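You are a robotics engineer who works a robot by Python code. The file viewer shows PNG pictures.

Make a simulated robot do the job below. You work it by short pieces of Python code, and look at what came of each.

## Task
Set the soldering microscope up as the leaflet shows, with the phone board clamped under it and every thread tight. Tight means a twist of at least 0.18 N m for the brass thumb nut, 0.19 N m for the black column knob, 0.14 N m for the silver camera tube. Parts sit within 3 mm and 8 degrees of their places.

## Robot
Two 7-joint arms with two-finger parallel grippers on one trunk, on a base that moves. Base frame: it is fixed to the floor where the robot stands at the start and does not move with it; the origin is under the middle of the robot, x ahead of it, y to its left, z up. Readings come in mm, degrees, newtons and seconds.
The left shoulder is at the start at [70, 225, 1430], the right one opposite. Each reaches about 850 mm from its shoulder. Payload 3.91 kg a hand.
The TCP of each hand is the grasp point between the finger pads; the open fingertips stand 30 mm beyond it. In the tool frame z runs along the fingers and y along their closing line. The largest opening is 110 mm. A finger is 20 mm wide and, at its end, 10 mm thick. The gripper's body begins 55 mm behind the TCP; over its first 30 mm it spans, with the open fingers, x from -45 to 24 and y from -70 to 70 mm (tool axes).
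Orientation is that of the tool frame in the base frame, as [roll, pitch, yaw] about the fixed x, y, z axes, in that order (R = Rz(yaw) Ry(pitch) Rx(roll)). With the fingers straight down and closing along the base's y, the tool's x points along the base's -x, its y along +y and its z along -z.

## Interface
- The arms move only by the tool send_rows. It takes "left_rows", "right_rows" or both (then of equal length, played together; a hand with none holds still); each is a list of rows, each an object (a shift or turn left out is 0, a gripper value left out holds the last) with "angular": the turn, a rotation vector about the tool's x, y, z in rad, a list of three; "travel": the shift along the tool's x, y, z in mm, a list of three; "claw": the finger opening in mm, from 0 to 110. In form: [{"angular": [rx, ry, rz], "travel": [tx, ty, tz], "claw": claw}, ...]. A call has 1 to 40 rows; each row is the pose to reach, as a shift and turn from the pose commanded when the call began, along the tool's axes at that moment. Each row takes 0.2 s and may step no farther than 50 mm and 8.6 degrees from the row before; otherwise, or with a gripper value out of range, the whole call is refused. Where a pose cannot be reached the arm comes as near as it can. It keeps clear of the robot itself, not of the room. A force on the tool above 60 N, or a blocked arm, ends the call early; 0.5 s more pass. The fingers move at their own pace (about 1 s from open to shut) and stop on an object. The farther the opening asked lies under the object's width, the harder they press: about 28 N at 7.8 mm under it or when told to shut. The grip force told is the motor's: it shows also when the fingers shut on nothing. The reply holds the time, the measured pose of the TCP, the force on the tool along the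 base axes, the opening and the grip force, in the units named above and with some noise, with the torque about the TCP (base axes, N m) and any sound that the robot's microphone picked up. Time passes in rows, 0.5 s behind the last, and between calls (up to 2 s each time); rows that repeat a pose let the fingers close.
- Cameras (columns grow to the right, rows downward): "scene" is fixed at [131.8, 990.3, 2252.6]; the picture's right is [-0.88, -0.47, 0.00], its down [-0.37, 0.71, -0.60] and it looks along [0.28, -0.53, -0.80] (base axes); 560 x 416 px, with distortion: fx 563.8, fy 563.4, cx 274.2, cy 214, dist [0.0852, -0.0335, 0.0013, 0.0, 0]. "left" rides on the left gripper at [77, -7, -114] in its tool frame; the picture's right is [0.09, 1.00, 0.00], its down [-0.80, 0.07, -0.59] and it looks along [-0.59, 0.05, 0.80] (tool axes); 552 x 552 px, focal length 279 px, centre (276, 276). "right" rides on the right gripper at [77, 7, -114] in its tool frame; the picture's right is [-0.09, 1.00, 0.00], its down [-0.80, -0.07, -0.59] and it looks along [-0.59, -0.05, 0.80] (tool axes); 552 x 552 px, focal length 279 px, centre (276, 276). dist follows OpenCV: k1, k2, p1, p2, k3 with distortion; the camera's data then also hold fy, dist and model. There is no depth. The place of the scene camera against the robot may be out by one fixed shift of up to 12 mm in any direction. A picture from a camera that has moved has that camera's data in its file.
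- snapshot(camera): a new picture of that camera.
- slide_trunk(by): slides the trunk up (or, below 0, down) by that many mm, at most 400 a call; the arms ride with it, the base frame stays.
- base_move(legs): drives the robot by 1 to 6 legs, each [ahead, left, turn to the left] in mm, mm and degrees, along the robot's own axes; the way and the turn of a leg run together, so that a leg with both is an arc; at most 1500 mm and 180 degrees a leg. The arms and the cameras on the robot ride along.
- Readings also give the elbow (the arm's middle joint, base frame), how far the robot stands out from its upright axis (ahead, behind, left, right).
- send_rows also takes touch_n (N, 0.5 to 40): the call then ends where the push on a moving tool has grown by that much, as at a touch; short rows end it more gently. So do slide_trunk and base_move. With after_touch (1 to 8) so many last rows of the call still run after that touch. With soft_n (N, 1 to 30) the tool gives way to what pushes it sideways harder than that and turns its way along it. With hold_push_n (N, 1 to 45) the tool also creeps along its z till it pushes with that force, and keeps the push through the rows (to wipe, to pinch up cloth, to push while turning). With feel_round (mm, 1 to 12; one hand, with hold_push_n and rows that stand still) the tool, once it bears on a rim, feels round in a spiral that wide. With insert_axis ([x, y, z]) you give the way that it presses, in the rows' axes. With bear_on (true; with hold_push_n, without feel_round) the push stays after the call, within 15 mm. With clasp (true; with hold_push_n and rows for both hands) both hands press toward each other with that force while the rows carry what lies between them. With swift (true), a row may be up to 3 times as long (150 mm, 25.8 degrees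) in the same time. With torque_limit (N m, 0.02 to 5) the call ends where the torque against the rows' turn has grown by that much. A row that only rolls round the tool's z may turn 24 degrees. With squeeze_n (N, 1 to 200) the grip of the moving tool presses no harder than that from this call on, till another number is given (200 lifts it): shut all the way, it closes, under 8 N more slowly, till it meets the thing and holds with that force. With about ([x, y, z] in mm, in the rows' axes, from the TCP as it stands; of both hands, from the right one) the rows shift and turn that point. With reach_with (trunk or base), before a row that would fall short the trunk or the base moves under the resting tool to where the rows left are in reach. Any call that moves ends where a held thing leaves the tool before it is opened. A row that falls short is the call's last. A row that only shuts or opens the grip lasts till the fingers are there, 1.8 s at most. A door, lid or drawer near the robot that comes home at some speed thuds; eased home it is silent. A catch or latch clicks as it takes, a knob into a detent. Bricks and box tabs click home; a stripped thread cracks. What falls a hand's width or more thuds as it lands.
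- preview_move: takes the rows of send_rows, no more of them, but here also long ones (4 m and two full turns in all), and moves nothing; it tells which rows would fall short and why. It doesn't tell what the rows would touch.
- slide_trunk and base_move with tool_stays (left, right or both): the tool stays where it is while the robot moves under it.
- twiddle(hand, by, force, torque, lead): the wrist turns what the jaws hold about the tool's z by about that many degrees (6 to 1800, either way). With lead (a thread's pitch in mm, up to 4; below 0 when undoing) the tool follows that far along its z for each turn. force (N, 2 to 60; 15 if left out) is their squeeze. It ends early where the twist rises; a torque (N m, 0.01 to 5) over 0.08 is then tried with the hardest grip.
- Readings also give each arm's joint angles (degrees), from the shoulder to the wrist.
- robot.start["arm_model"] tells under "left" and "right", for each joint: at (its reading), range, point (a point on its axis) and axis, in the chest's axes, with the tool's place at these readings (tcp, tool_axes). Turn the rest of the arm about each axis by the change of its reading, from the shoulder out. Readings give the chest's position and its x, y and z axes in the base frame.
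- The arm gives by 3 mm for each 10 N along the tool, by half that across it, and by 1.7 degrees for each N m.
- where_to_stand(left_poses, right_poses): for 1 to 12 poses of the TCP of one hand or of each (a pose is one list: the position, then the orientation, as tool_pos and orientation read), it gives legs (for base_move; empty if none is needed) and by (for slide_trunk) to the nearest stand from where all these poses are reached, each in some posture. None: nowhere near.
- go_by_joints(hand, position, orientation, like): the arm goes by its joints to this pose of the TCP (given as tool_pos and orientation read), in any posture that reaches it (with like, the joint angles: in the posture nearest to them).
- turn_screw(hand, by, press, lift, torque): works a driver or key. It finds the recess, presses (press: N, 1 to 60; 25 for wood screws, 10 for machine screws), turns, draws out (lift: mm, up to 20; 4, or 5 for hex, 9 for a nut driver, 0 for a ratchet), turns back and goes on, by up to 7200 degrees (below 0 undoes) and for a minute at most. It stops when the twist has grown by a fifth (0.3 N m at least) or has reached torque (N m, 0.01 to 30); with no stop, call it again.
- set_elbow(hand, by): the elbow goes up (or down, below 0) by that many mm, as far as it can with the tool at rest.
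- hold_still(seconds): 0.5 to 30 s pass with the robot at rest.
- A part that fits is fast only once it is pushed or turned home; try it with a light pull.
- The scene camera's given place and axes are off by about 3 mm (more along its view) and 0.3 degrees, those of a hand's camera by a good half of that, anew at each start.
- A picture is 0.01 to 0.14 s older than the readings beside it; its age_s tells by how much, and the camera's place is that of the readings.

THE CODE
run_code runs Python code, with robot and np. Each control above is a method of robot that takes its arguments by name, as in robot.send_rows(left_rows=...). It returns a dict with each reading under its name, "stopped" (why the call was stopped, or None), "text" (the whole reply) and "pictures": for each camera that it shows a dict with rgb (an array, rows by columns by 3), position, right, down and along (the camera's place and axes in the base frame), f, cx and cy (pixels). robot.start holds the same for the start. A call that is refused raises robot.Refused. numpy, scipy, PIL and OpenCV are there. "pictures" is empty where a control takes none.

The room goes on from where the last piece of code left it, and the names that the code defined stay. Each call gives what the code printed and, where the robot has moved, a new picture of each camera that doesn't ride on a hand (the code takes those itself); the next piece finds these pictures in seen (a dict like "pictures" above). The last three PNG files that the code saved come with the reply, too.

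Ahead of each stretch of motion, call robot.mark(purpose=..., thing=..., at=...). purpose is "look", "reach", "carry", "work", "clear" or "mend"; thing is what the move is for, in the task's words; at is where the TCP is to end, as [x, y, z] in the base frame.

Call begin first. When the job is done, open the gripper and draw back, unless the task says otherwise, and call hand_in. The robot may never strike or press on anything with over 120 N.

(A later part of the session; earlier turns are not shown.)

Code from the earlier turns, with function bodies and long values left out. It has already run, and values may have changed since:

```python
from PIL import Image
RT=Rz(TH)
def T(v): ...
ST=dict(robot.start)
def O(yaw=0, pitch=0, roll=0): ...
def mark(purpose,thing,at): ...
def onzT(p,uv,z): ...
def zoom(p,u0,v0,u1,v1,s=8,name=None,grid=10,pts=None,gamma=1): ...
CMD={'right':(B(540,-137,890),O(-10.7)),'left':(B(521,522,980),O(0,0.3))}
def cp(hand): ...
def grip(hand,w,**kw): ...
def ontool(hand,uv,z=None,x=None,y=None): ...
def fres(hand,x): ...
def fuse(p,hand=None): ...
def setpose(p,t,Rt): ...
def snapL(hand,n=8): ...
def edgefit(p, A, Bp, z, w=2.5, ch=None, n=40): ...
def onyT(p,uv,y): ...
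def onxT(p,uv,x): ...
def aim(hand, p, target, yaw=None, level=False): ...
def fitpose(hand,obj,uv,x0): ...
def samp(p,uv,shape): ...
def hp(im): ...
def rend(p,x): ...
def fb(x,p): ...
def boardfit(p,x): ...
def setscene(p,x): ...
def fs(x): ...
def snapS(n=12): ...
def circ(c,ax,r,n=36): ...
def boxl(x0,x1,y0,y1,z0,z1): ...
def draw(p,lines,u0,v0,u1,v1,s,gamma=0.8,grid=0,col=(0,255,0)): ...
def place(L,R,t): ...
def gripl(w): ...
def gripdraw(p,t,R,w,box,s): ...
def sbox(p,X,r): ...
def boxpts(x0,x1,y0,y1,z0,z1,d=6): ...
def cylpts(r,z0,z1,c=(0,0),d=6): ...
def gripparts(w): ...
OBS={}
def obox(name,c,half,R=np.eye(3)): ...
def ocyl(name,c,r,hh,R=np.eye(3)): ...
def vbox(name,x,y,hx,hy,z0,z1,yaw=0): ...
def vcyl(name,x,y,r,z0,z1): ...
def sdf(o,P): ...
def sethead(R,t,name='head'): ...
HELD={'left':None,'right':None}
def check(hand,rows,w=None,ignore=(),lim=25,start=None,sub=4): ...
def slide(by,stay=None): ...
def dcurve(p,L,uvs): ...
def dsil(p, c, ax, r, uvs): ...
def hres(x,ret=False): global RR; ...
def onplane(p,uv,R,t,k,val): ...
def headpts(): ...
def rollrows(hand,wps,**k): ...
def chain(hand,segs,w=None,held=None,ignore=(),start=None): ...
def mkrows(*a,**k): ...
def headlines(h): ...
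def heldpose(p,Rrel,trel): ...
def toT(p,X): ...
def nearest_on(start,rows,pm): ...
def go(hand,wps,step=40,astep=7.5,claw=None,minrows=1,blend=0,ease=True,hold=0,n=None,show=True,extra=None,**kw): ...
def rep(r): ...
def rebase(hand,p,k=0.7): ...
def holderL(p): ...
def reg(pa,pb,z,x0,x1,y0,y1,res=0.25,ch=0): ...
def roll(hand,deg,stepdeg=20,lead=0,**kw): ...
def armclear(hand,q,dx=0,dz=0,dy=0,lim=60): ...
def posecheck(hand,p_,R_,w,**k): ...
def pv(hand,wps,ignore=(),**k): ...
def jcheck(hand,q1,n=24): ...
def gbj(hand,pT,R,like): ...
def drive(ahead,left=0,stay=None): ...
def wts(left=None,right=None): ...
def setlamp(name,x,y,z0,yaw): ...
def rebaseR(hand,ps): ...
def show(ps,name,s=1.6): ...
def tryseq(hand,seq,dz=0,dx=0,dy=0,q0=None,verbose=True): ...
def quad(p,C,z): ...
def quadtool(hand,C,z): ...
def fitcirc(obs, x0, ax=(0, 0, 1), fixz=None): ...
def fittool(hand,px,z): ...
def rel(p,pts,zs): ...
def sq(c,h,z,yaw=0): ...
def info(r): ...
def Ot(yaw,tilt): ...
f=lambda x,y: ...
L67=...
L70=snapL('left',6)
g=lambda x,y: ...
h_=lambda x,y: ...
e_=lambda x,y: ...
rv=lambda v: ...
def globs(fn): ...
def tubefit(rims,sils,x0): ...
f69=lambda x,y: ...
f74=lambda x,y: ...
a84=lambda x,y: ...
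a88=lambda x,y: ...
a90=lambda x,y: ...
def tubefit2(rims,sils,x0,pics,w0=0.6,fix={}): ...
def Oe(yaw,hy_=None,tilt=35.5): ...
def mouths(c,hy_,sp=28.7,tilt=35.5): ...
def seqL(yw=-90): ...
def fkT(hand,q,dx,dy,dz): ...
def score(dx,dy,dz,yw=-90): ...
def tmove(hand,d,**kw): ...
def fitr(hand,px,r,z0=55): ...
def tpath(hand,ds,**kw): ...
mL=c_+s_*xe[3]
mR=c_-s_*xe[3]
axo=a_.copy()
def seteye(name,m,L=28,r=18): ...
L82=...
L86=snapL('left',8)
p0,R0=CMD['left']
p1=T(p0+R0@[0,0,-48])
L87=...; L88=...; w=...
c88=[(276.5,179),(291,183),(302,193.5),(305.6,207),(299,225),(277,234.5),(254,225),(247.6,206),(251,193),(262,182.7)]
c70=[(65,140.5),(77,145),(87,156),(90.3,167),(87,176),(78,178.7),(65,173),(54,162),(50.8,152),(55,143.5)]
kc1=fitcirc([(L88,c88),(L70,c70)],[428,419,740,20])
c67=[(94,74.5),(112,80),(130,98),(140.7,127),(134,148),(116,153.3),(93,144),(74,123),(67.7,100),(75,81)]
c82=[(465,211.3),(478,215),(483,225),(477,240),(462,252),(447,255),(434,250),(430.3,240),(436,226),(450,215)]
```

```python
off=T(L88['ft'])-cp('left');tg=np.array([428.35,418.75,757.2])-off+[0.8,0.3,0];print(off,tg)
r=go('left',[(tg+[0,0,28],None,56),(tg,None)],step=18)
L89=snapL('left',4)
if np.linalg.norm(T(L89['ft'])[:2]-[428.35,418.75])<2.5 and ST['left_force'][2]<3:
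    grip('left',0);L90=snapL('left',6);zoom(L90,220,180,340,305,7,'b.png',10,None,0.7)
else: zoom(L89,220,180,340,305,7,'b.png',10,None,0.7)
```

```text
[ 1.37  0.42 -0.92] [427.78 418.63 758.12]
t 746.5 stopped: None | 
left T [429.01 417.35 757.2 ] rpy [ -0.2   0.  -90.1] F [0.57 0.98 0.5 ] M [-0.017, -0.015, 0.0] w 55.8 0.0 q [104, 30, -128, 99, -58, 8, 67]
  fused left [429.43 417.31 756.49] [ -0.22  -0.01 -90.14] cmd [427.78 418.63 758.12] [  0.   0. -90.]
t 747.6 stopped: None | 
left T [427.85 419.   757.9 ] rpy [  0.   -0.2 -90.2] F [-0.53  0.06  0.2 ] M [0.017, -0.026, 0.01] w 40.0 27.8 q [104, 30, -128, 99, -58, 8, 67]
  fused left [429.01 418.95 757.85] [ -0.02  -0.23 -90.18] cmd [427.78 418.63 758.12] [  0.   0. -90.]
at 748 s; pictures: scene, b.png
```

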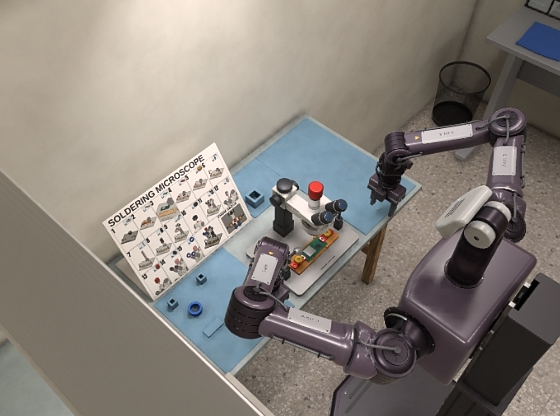

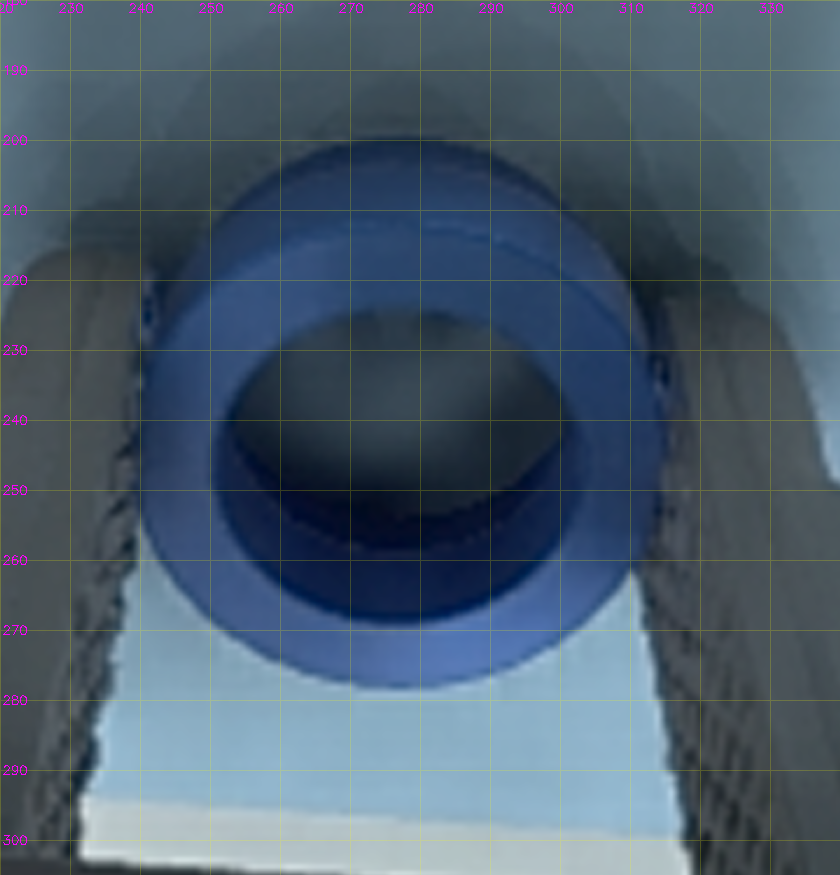

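```python
zoom(L87,235,170,315,305,7,'a.png',10,None,0.55)
cq=[(277,211.5),(295,216),(309,227),(315,245),(308,264),(277,278.5),(246,264),(239.3,243),(246,225),(260,215)]
fitr('left',cq,20.3,15)
cb=[(278,199.5),(291,202),(303,209),(311,220),(265,202),(253,209),(244,221)]
fittool('left',cb,32.5);print(ontool('left',cb[0],z=32.5))
```

```text
centre,z [ 0.87  0.09 14.28] rms 0.2246300539956745
z 32.5 [-0.72  0.77 21.  ] rms 0.07415060588627306
[20.34 -1.02 32.5 ]
at 748 s; pictures: a.png
```

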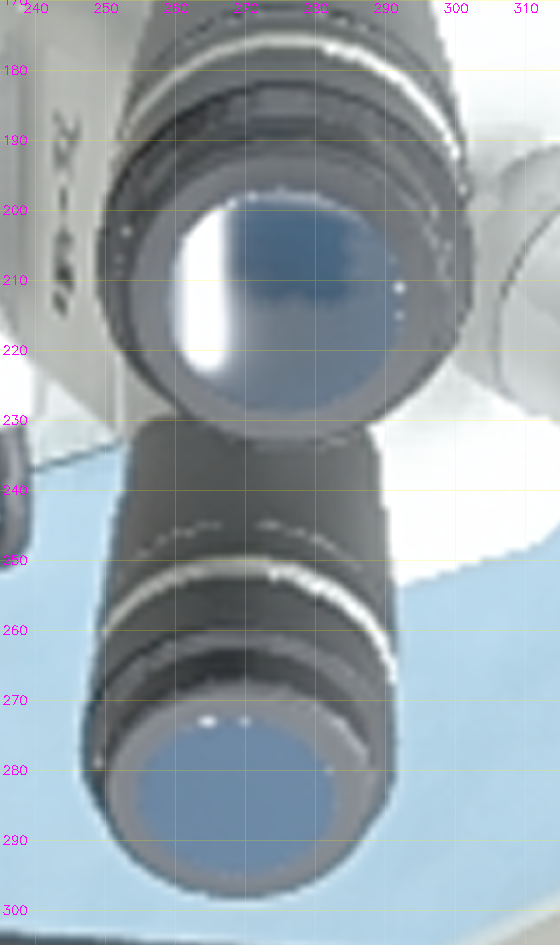

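```python
tl=[(275,191.7),(289,196),(297,207),(296.5,221),(287,230),(275,232.7),(261,228),(253.3,213),(257,200),(265,193.7)]
tr=[(269,267),(281,270.5),(288,281),(285,291),(277,297),(268,298.3),(257,295),(250,283),(253,274),(260,269)]
EL=fitr('left',tl,14.45,55);ER=fitr('left',tr,14.45,55);print(toT(L87,EL),toT(L87,ER),'expected',mL+axo*28,mR+axo*28)
OBS.pop('cup1');HELD['left']=cylpts(20.5,14,33,d=6)
eL=toT(L87,EL)
m=eL-RT.T@Oe(-90)@[0.8,0.2,0]+np.array([-1.0,-0.5,0.3])
w=[(np.array([425,415,860]),None),(m+axo*66+[0,80,0],Oe(-90)),(m+axo*64,None),(m+axo*42,None)]
d=pv('left',w,blend=20)
if d>3:
    mark('carry','blue eyecup',m+axo*27)
    go('left',w,blend=20)
    L91=snapL('left',8);show([L91],'a.png');zoom(L91,225,160,330,290,8,'b.png',10,None,0.55)
```

```text
centre,z [ 2.02 -0.79 55.95] rms 0.22069478451973293
centre,z [-50.64  -1.11  48.94] rms 0.25213931235750014
[ 393.04  219.72 1007.81] [ 385.69  167.39 1013.35] expected [ 391.12  221.16 1011.31] [ 387.55  163.67 1011.31]
13 rows: every row is in reach
clear: left [(5.7, 'held', 'table', 'row 1/13'), (5.8, 'held', 'eyeL', 'row 13/13'), (8.7, 'fingers', 'table', 'row 1/13'), (8.8, 'fingers', 'eyeL', 'row 13/13'), (17.7, 'held', 'eyeR', 'row 13/13')]
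t 750.8 stopped: None | 
left T [ 368.95  219.96 1041.7 ] rpy [ 35.1  -0.1 -93.5] F [ 0.08 -0.29 -0.5 ] M [0.01, 0.003, -0.03] w 40.0 28.2 q [145, 6, -104, 117, -69, 11, 108]
  fused left [ 369.37  219.78 1041.61] [ 35.05  -0.14 -93.47] cmd [ 367.13  219.96 1041.93] [ 35.5   0.  -93.5]
at 751 s; pictures: scene, a.png, b.png
```

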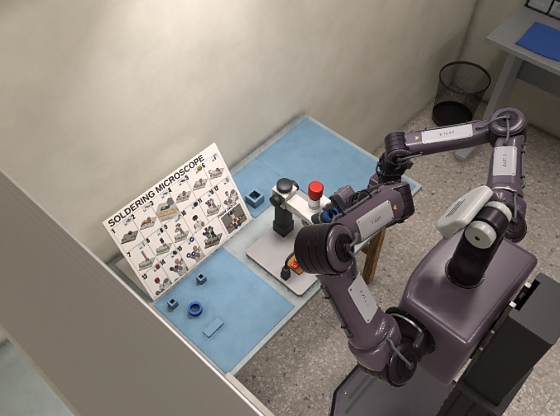

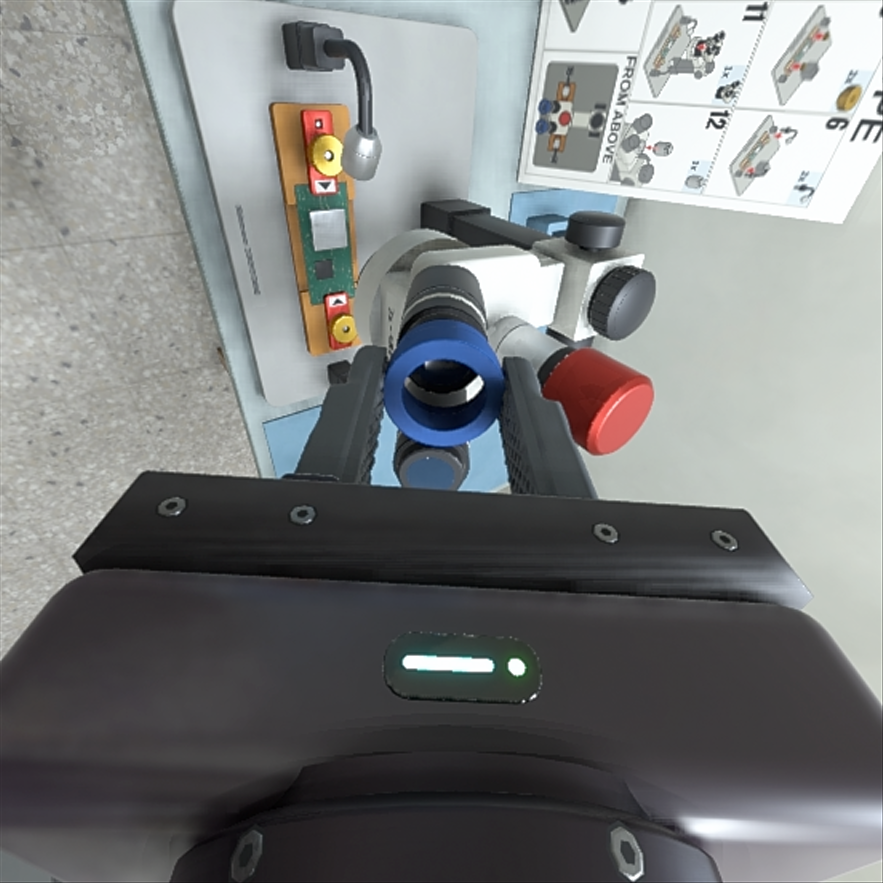

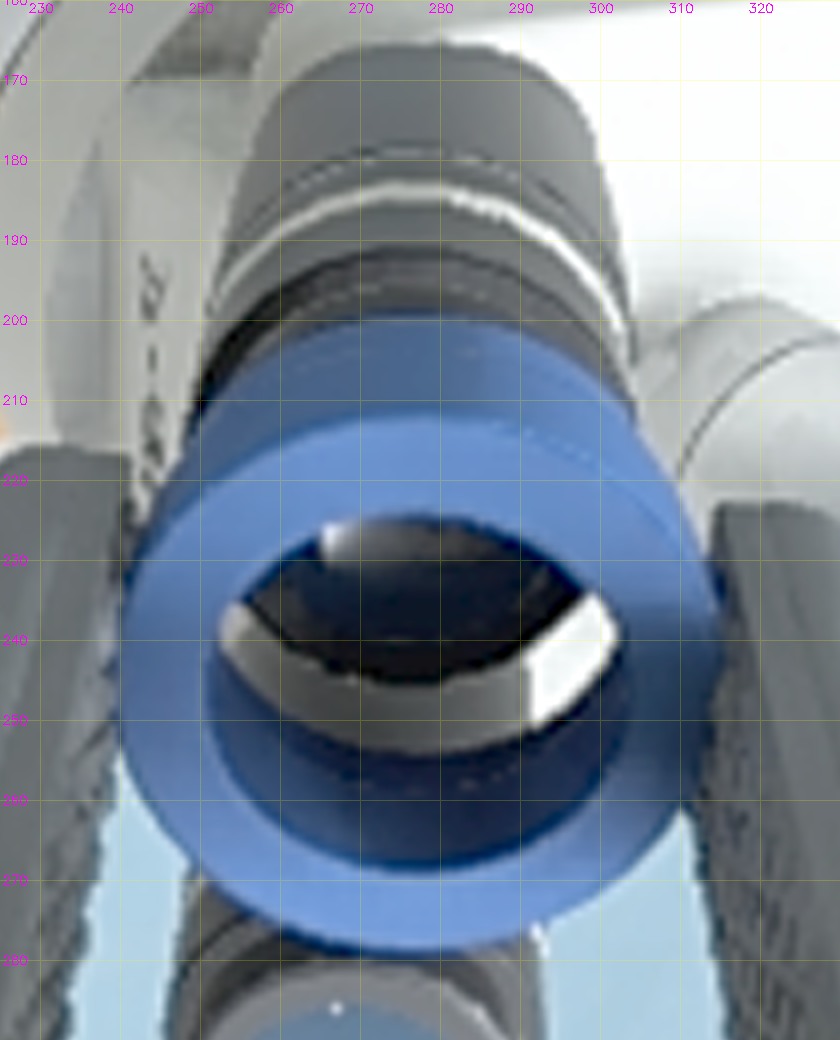

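```python
print(L91['fR'].T@(L86['ft']-L91['ft']))
bu=[(276,190.3),(287,192.5),(297,198.5),(303.5,207),(265,192.3),(256,198),(249.5,207)]
for z in (44,46): fittool('left',bu,z);print(ontool('left',bu[0],z=z)-[17.4,0,0])
for z in (65,67): print(ontool('left',(277,179),z=z)-[17.4,0,0])
far=[(256,235.5),(263,241.5),(270,244.5),(277,245.4),(285,244),(292,240),(298,234.5)]
for z in (38,40): fittool('left',far,z);print(ontool('left',far[3],z=z)+[14.45,0,0])
far2=[(253,241),(260,249),(268,253),(277,254.3),(287,252.5),(296,247),(301.5,241)]
for z in (31,32.5): fittool('left',far2,z);print(ontool('left',far2[3],z=z))
print(ontool('left',(278,199.3),z=32.5))
fitr('left',[(277,212),(295,216.5),(309,227),(315.3,245),(308,264),(277,279),(246,264),(239.3,243),(246,225),(260,215.5)],20.3,15)
```

```text
[ 0.54 -0.01 33.11]
z 44 [ 3.39 -0.42 17.92] rms 0.0909537722312836
[ 3.87 -2.19 44.  ]
z 46 [ 2.46 -0.33 18.14] rms 0.09210330377657515
[ 3.17 -2.13 46.  ]
[ 3.83 -1.54 65.  ]
[ 3.22 -1.48 67.  ]
z 38 [ 3.45 -0.29 14.94] rms 0.10379292282549754
[ 2.95  1.31 38.  ]
z 40 [ 2.49 -0.2  15.14] rms 0.10515642201771253
[ 1.79  1.43 40.  ]
z 31 [ 2.    0.12 15.74] rms 0.09701964500755238
[-13.7    1.49  31.  ]
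z 32.5 [ 1.23  0.19 15.9 ] rms 0.09802160399281881
[-14.63   1.58  32.5 ]
[20.45 -1.03 32.5 ]
centre,z [ 0.76  0.12 14.1 ] rms 0.30299219196409005
at 751 s; pictures: none, as the robot has not moved
```

```python
r=tpath('left',[[1.6,-0.5,4.0]],step=2.5,ease=False,touch_n=6)
L92=snapL('left',8);zoom(L92,225,160,330,290,8,'b.png',10,None,0.55)
print(L91['fR'].T@(L92['ft']-L91['ft']))
```

```text
t 751.6 stopped: None | 
left T [ 371.99  220.57 1038.6 ] rpy [ 35.   -0.1 -93.4] F [0.6  0.47 0.6 ] M [-0.015, 0.017, 0.03] w 40.0 27.5 q [144, 6, -105, 118, -68, 10, 108]
  fused left [ 372.07  220.98 1038.4 ] [ 34.99  -0.17 -93.39] cmd [ 369.14  221.44 1038.39] [ 35.5   0.  -93.5]
[1.38 0.3  4.13]
at 752 s; pictures: scene, b.png
```

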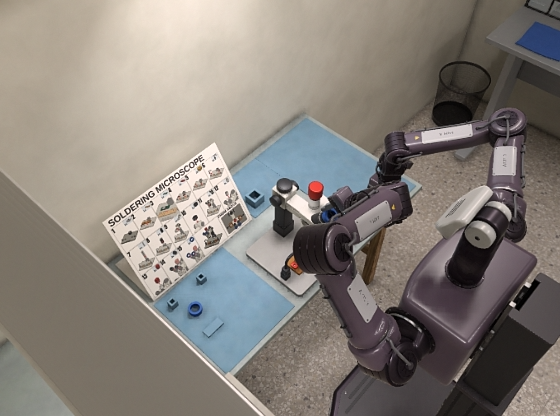

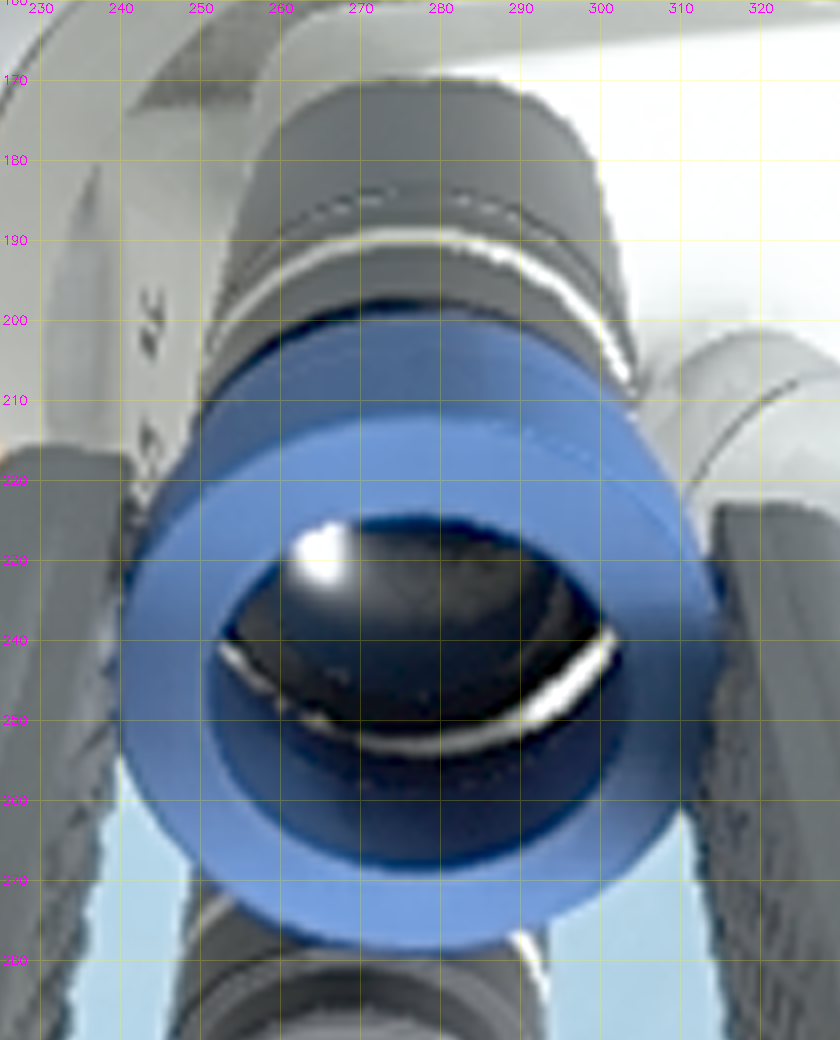

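```python
print(ontool('left',(276.5,252),z=35.4)+[14.9,0,0],ontool('left',(276,197),z=41.6)-[17.9,0,0])
r=tpath('left',[[0,-0.4,2.0],[0,-0.4,16]],step=2,ease=False,touch_n=10)
L93=snapL('left',8);zoom(L93,225,160,330,290,7,'b.png',10,None,0.55)
print(L92['fR'].T@(L93['ft']-L92['ft']))
```

```text
[ 0.13  1.28 35.4 ] [ 0.33 -1.92 41.6 ]
t 753.6 stopped: stopped in row 8 (left hand): the force on the tool changed by as much as was asked; the commanded pose now lies on the row's line, as far along as the tool got | heard: snap
left T [ 374.74  221.51 1032.3 ] rpy [ 35.4   0.1 -93.2] F [-2.13  1.4   2.2 ] M [0.035, -0.094, 0.02] w 40.0 28.2 q [144, 6, -105, 117, -68, 9, 109]
  fused left [ 374.16  221.14 1032.65] [ 35.44   0.09 -93.19] cmd [ 373.57  221.17 1031.48] [ 35.5   0.  -93.5]
[ 0.3  -1.59  5.9 ]
at 754 s; pictures: scene, b.png
```

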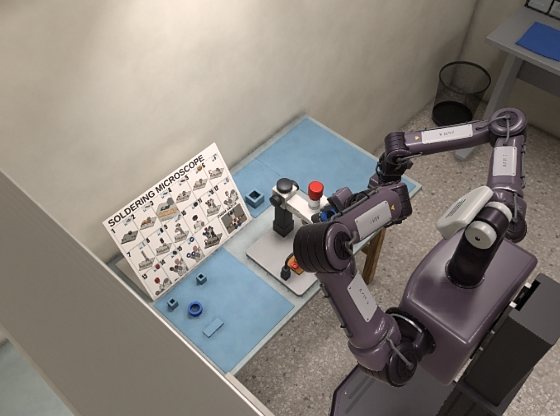

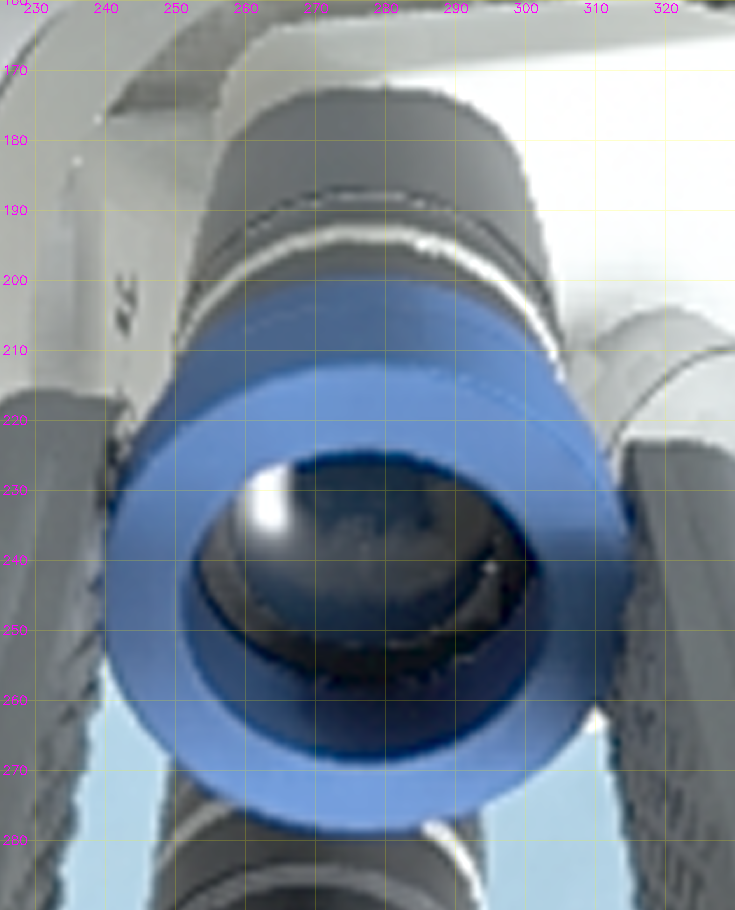

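```python
mark('clear','blue eyecup',mL+axo*100)
grip('left',56);HELD['left']=None
seteye('eyeL',mL,L=41,r=20.5)
print('pad',onzT(L82,(387,181),729),onzT(L82,(363,249),729),OBS['stands'])
p0,R0=CMD['left'];p1=T(p0+R0@[0,0,-38])
w=[(p1,None)]
if pv('left',w,step=20)>3:
    go('left',w,step=20)
    L94=snapL('left',6)
    w=[(p1+[8,120,-8],None),(np.array([540,540,900]),O(-90)),(np.array([580.5,578,812]),O(-90),56)]
    if pv('left',w,blend=50)>8:
        mark('reach','second blue eyecup',[581.8,578,757])
        go('left',w,blend=50)
        L95=snapL('left',6);show([L94,L95],'a.png');zoom(L95,235,160,320,245,8,'b.png',10,None,0.7)
```

```text
t 754.5 stopped: None | 
left T [ 374.99  220.95 1031.4 ] rpy [ 35.4   0.1 -93.2] F [ 0.03 -0.1   0.5 ] M [-0.012, 0.007, -0.02] w 55.5 0.0 q [144, 6, -105, 117, -68, 9, 109]
pad [515.36 612.61 729.  ] [513.29 549.68 729.  ] [('b', array([645.6, 494.3, 736. ]), array([12., 12., 11.]), array([[1., 0., 0.],
       [0., 1., 0.],
       [0., 0., 1.]])), ('b', array([645.7, 609.6, 736. ]), array([12., 12., 11.]), array([[1., 0., 0.],
       [0., 1., 0.],
       [0., 0., 1.]]))]
3 rows: every row is in reach
clear: left [(4.6, 'fingers', 'eyeL', 'row 1/3')]
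t 755.5 stopped: None | 
left T [ 353.67  222.52 1062.  ] rpy [ 35.5   0.1 -93.3] F [-0.32  0.02 -0.2 ] M [-0.003, 0.01, -0.01] w 55.5 0.1 q [147, 8, -101, 119, -72, 14, 109]
  fused left [ 353.52  222.65 1061.58] [ 35.53   0.14 -93.29] cmd [ 351.55  222.52 1062.42] [ 35.5   0.  -93.5]
15 rows: every row is in reach
clear: left [(21.2, 'fingers', 'eyeL', 'row 1/15')]
t 759.5 stopped: None | 
left T [582.31 576.62 812.4 ] rpy [ -0.1  -0.2 -89.9] F [-0.05  0.19 -0.5 ] M [0.005, -0.019, 0.05] w 55.5 0.1 q [101, 27, -128, 52, -68, 27, 27]
  fused left [582.38 576.4  813.02] [ -0.09  -0.19 -89.86] cmd [580.5 578.  812. ] [  0.   0. -90.]
at 760 s; pictures: scene, a.png, b.png
```

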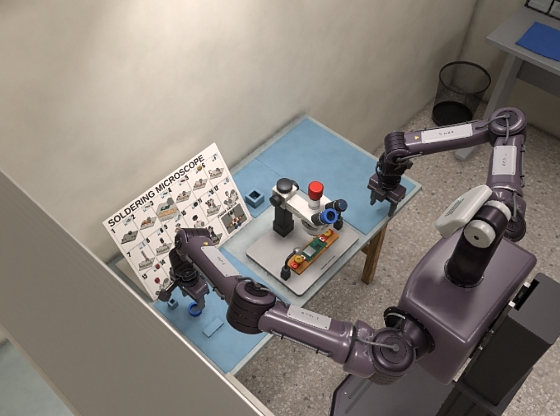

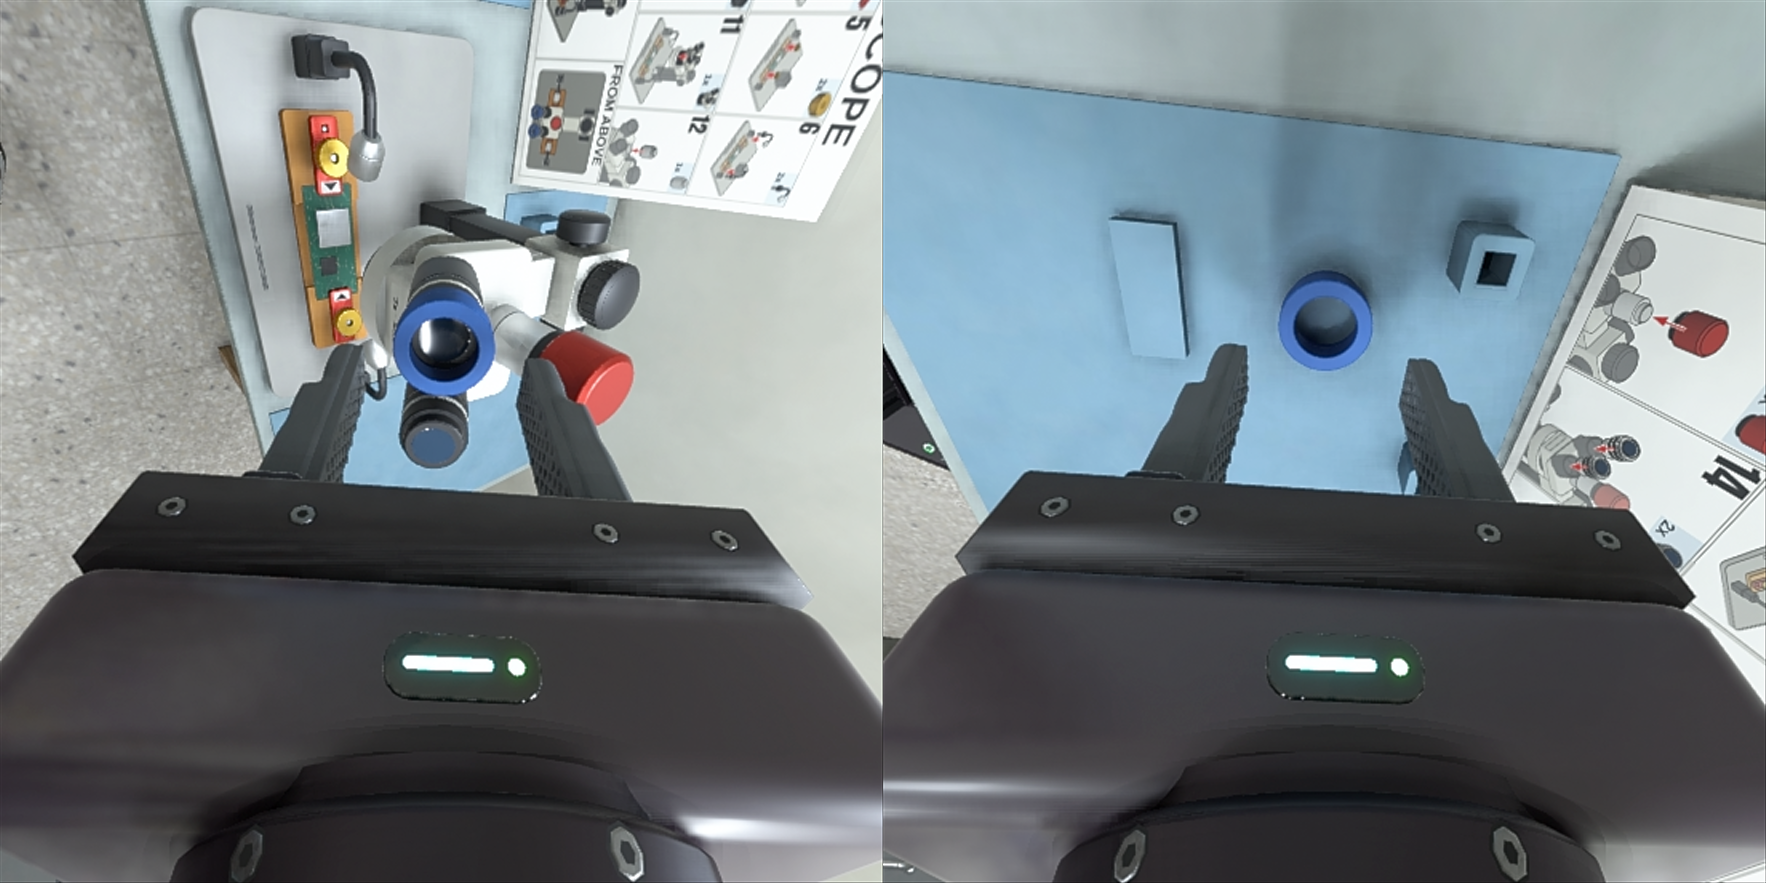

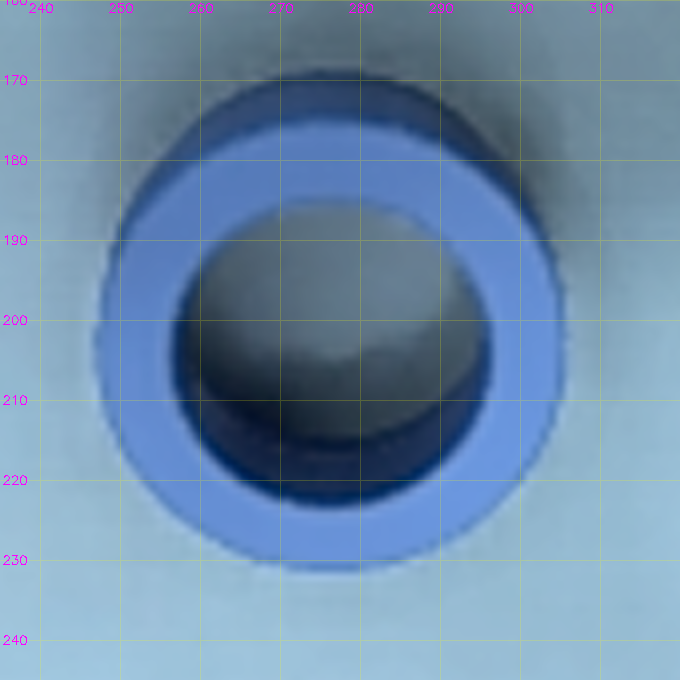

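```python
c95=[(276,175),(291,179),(302,190),(305.8,203),(299,222),(276.5,231.5),(253.5,222),(246.8,203),(250.5,189),(261.5,179)]
k=fitcirc([(L95,c95)],[581,578,742,20],fixz=742)
off=T(L95['ft'])-cp('left');tg=np.array([k[0],k[1]-0.3,757.5])-off;print(off,tg)
w=[(tg+[0,0,28],None,54),(tg,None)]
if pv('left',w,step=18,ignore=('cup2',))>1.5:
    r=go('left',w,step=18)
    L96=snapL('left',4)
    if np.linalg.norm(T(L96['ft'])[:2]-k[:2])<2.8 and ST['left_force'][2]<3:
        grip('left',0);L97=snapL('left',6);zoom(L97,220,180,340,305,7,'b.png',10,None,0.7)
    else: zoom(L96,220,180,340,305,7,'b.png',10,None,0.7)
```

```text
[581.96 577.49 742.    20.57] rms 0.13901664604889769
[ 1.88 -1.6   1.02] [580.08 578.79 756.48]
5 rows: every row is in reach
clear: left [(1.5, 'fingers', 'table', 'row 5/5'), (16.0, 'fingers', 'stands', 'row 5/5')]
at 760 s; pictures: scene
```

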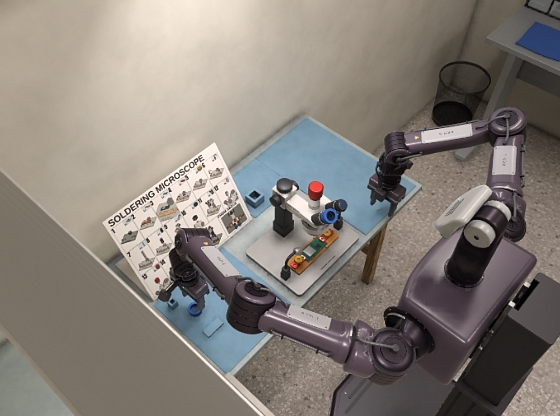

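```python
tg[2]=757.4
w=[(tg+[0,0,28],None,54),(tg,None)]
r=go('left',w,step=18)
L96=snapL('left',4)
if np.linalg.norm(T(L96['ft'])[:2]-k[:2])<2.8 and ST['left_force'][2]<3:
    grip('left',0);L97=snapL('left',6);zoom(L97,220,180,340,305,7,'b.png',10,None,0.7)
else: zoom(L96,220,180,340,305,7,'b.png',10,None,0.7)
zoom(L94,235,170,320,300,7,'a.png',10,None,0.55)
```

```text
t 761.0 stopped: None | 
left T [581.85 576.81 757.7 ] rpy [ -0.2  -0.1 -89.9] F [-0.75 -0.3   0.5 ] M [-0.003, 0.01, -0.01] w 53.9 0.1 q [92, 26, -125, 46, -66, 24, 26]
  fused left [582.29 577.16 757.47] [ -0.23  -0.12 -89.91] cmd [580.08 578.79 757.4 ] [  0.   0. -90.]
t 762.5 stopped: None | 
left T [582.01 577.37 757.6 ] rpy [ -0.5   0.  -89.9] F [ 0.59 -0.26  1.4 ] M [-0.014, -0.024, 0.0] w 39.1 27.8 q [92, 26, -125, 46, -66, 25, 25]
  fused left [582.36 577.72 757.41] [ -0.45  -0.05 -89.91] cmd [580.08 578.79 757.4 ] [  0.   0. -90.]
at 763 s; pictures: scene, b.png, a.png
```

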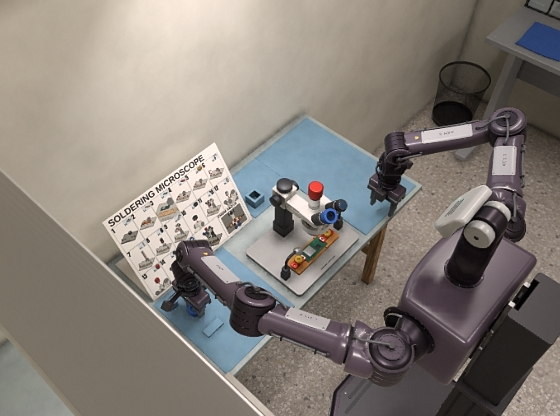

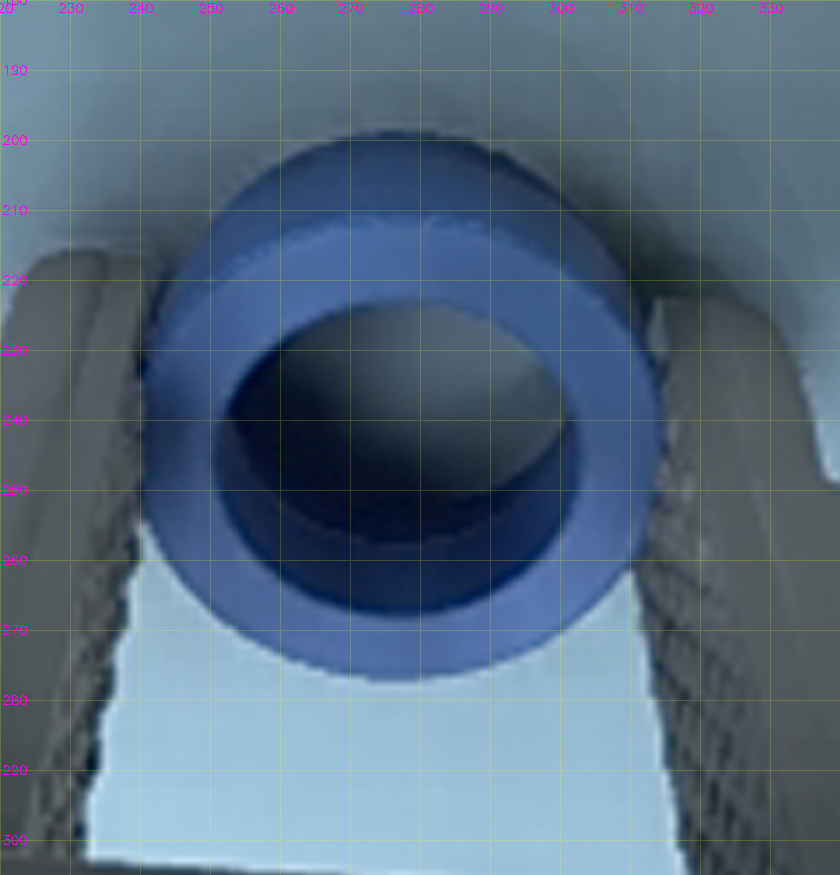

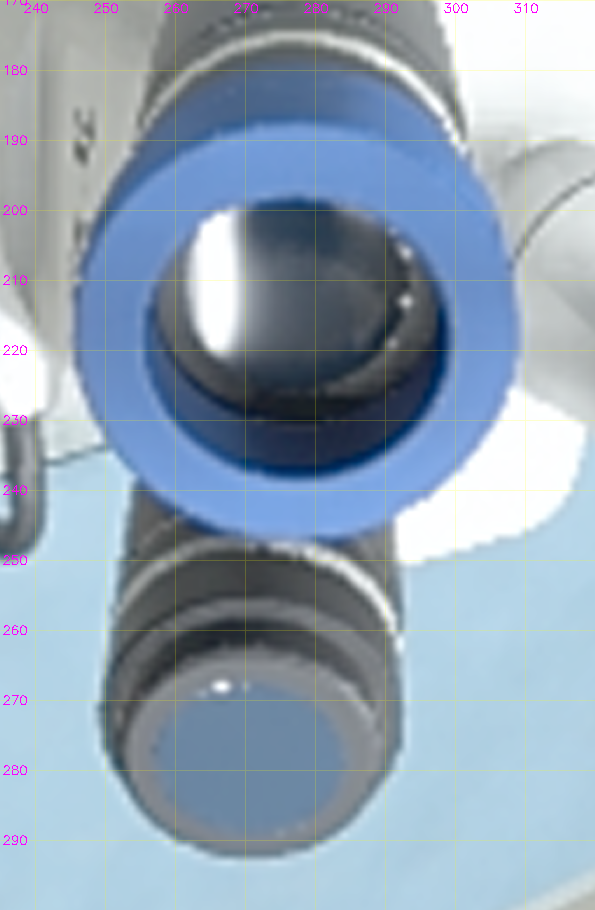

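```python
OBS.pop('cup2');HELD['left']=cylpts(20.5,14,33,d=6)+[1,0,0]
seat=np.array([373.57,221.17,1031.48])+(mR-mL)-RT.T@Oe(-90)@[0.5,0,0];print(seat)
w=[(np.array([575,572,850]),None),(seat+axo*38+[15,140,0],Oe(-90)),(seat+axo*38,None),(seat+axo*12,None)]
d=pv('left',w,blend=18)
if d>2:
    mark('carry','second blue eyecup',seat)
    go('left',w,blend=18)
    L98=snapL('left',8);show([L98],'a.png');zoom(L98,225,160,330,290,8,'b.png',10,None,0.55)
```

```text
[ 369.96  163.19 1031.48]
18 rows: every row is in reach
clear: left [(5.2, 'held', 'table', 'row 1/18'), (5.6, 'held', 'eyeR', 'row 18/18'), (8.2, 'fingers', 'table', 'row 1/18'), (8.6, 'fingers', 'eyeR', 'row 18/18'), (13.1, 'held', 'eyeL', 'row 17/18'), (19.6, 'fingers', 'eyeL', 'row 15/18')]
t 767.3 stopped: None | 
left T [ 363.02  162.51 1043.3 ] rpy [ 35.3  -0.1 -93.4] F [ 0.66 -0.55  0.7 ] M [0.003, -0.01, -0.01] w 39.1 28.3 q [144, -4, -102, 108, -70, 13, 110]
  fused left [ 362.85  162.41 1042.91] [ 35.32  -0.18 -93.4 ] cmd [ 362.91  163.62 1041.18] [ 35.5   0.  -93.5]
at 767 s; pictures: scene, a.png, b.png
```

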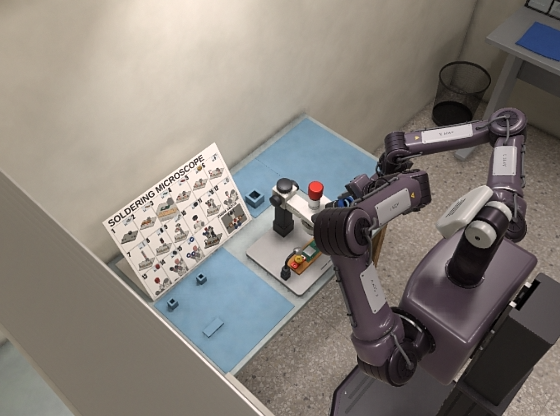

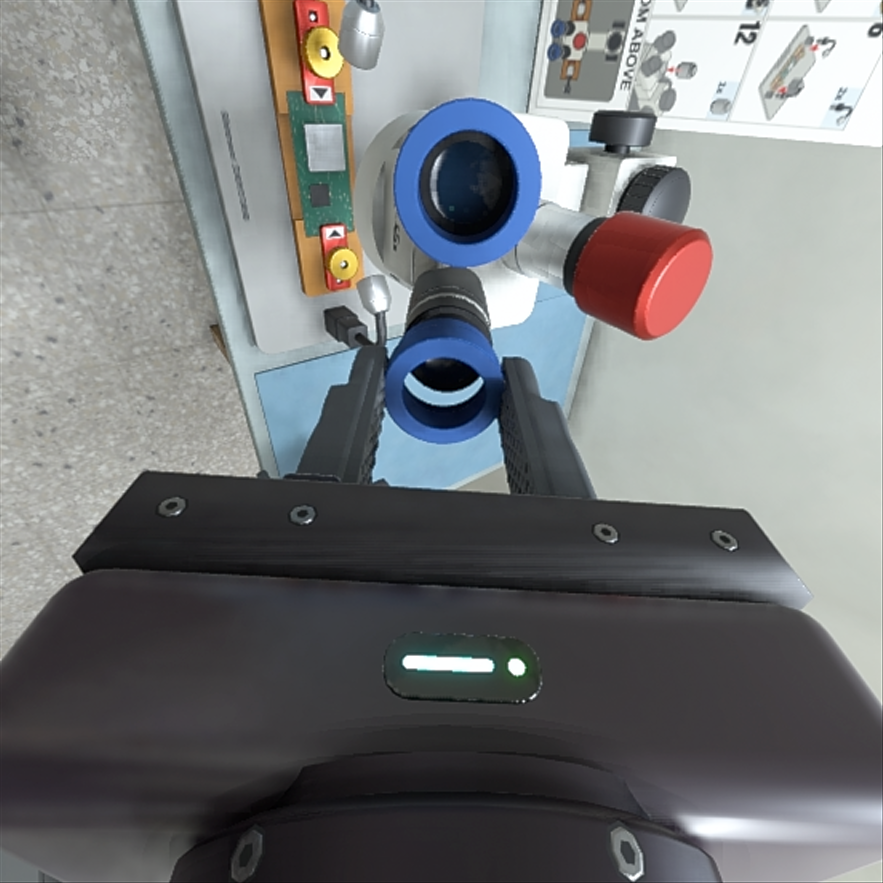

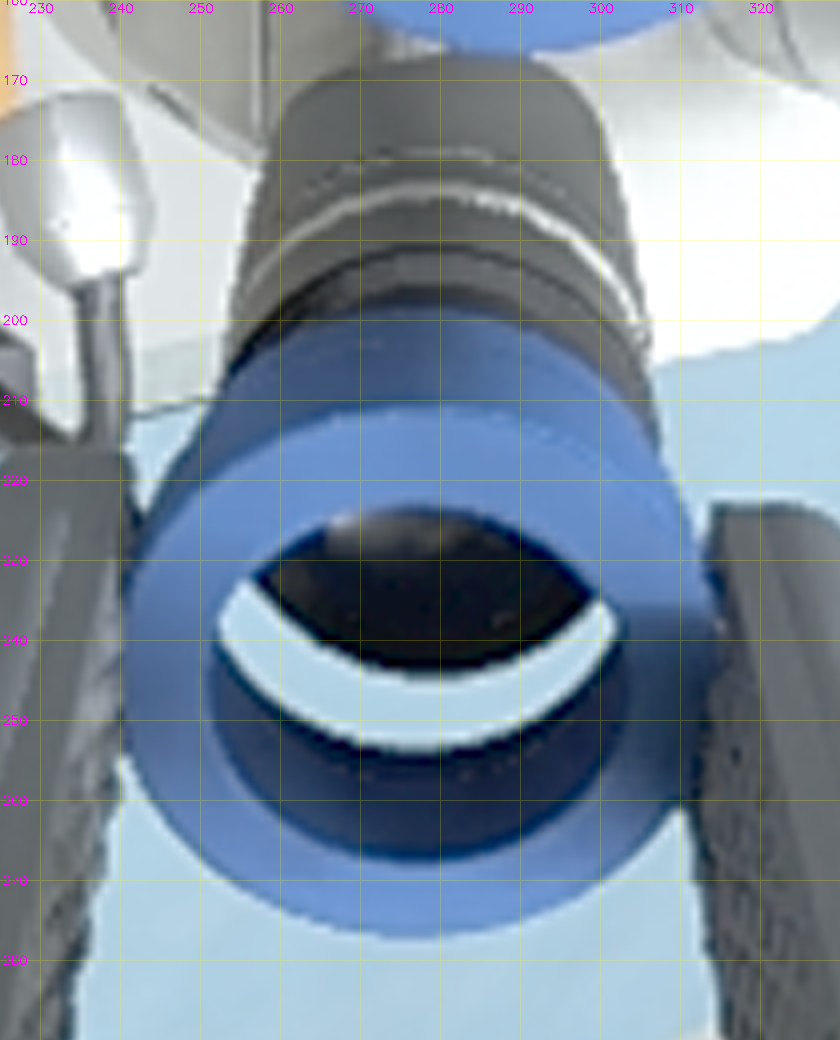

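```python
bu=[(279,190.5),(290,192.7),(299,198.5),(305.5,207),(268,192.5),(259,198),(253,206)]
fittool('left',bu,45.7);fittool('left',[(256,232.3),(263,239),(271,243),(279,244.4),(287,243),(294,239.5),(299,235)],39.5)
fittool('left',[(252.5,239),(260,248),(268,252.3),(277,253.5),(287,252),(296,246),(302,239)],32.5)
r=tpath('left',[[1.3,1.0,4.0]],step=2.5,ease=False,touch_n=6)
L99=snapL('left',8);zoom(L99,225,160,330,290,8,'b.png',10,None,0.55)
print(L98['fR'].T@(L99['ft']-L98['ft']))
```

```text
z 45.7 [ 3.04  1.15 17.7 ] rms 0.07215275679967229
z 39.5 [ 4.08  0.97 15.54] rms 0.11977902727776937
z 32.5 [ 1.54  0.19 15.69] rms 0.12863007163975337
t 768.1 stopped: None | 
left T [ 367.26  162.5  1038.8 ] rpy [ 35.3  -0.1 -93.4] F [-0.97 -0.26 -0.2 ] M [0.024, -0.014, 0.01] w 39.1 27.5 q [144, -4, -103, 108, -69, 12, 110]
  fused left [ 367.09  162.48 1038.65] [ 35.33  -0.17 -93.46] cmd [ 366.12  164.73 1038.5 ] [ 35.5   0.  -93.5]
[0.34 0.98 5.91]
at 768 s; pictures: scene, b.png
```

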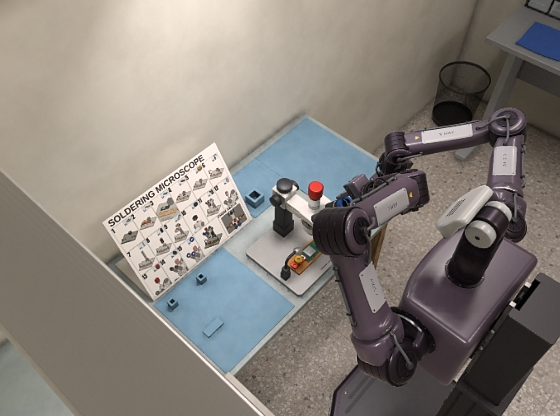

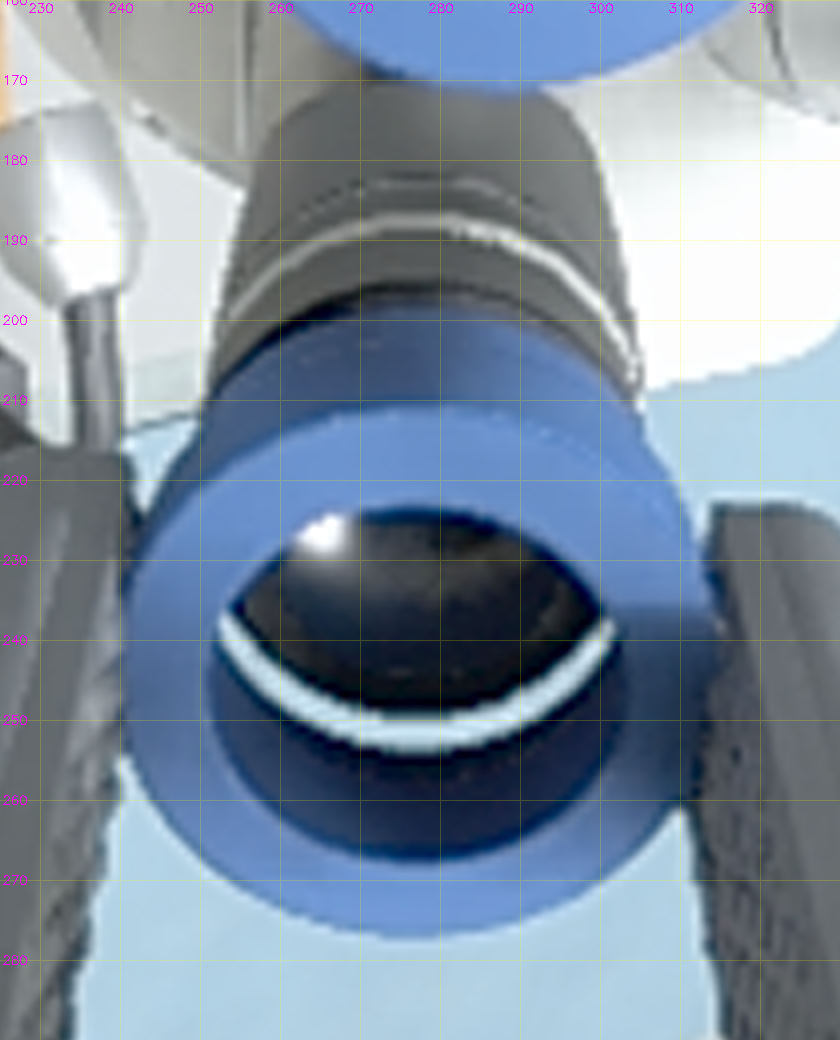

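```python
r=tpath('left',[[0.7,0,1.5],[0.7,0,15]],step=2,ease=False,touch_n=10)
L100=snapL('left',8);show([L100],'a.png');zoom(L100,225,160,330,290,7,'b.png',10,None,0.55)
print(L99['fR'].T@(L100['ft']-L99['ft']))
```

```text
t 770.1 stopped: stopped in row 8 (left hand): the force on the tool changed by as much as was asked; the commanded pose now lies on the row's line, as far along as the tool got | heard: snap
left T [ 371.07  162.99 1034.4 ] rpy [ 35.5  -0.2 -93.4] F [-3.27 -0.15  2.  ] M [0.01, -0.039, -0.01] w 39.1 27.9 q [143, -4, -104, 108, -69, 11, 110]
  fused left [ 371.12  163.25 1033.48] [ 35.53  -0.16 -93.47] cmd [ 369.79  165.21 1033.4 ] [ 35.5   0.  -93.5]
[1.03 0.26 6.53]
at 770 s; pictures: scene, a.png, b.png
```

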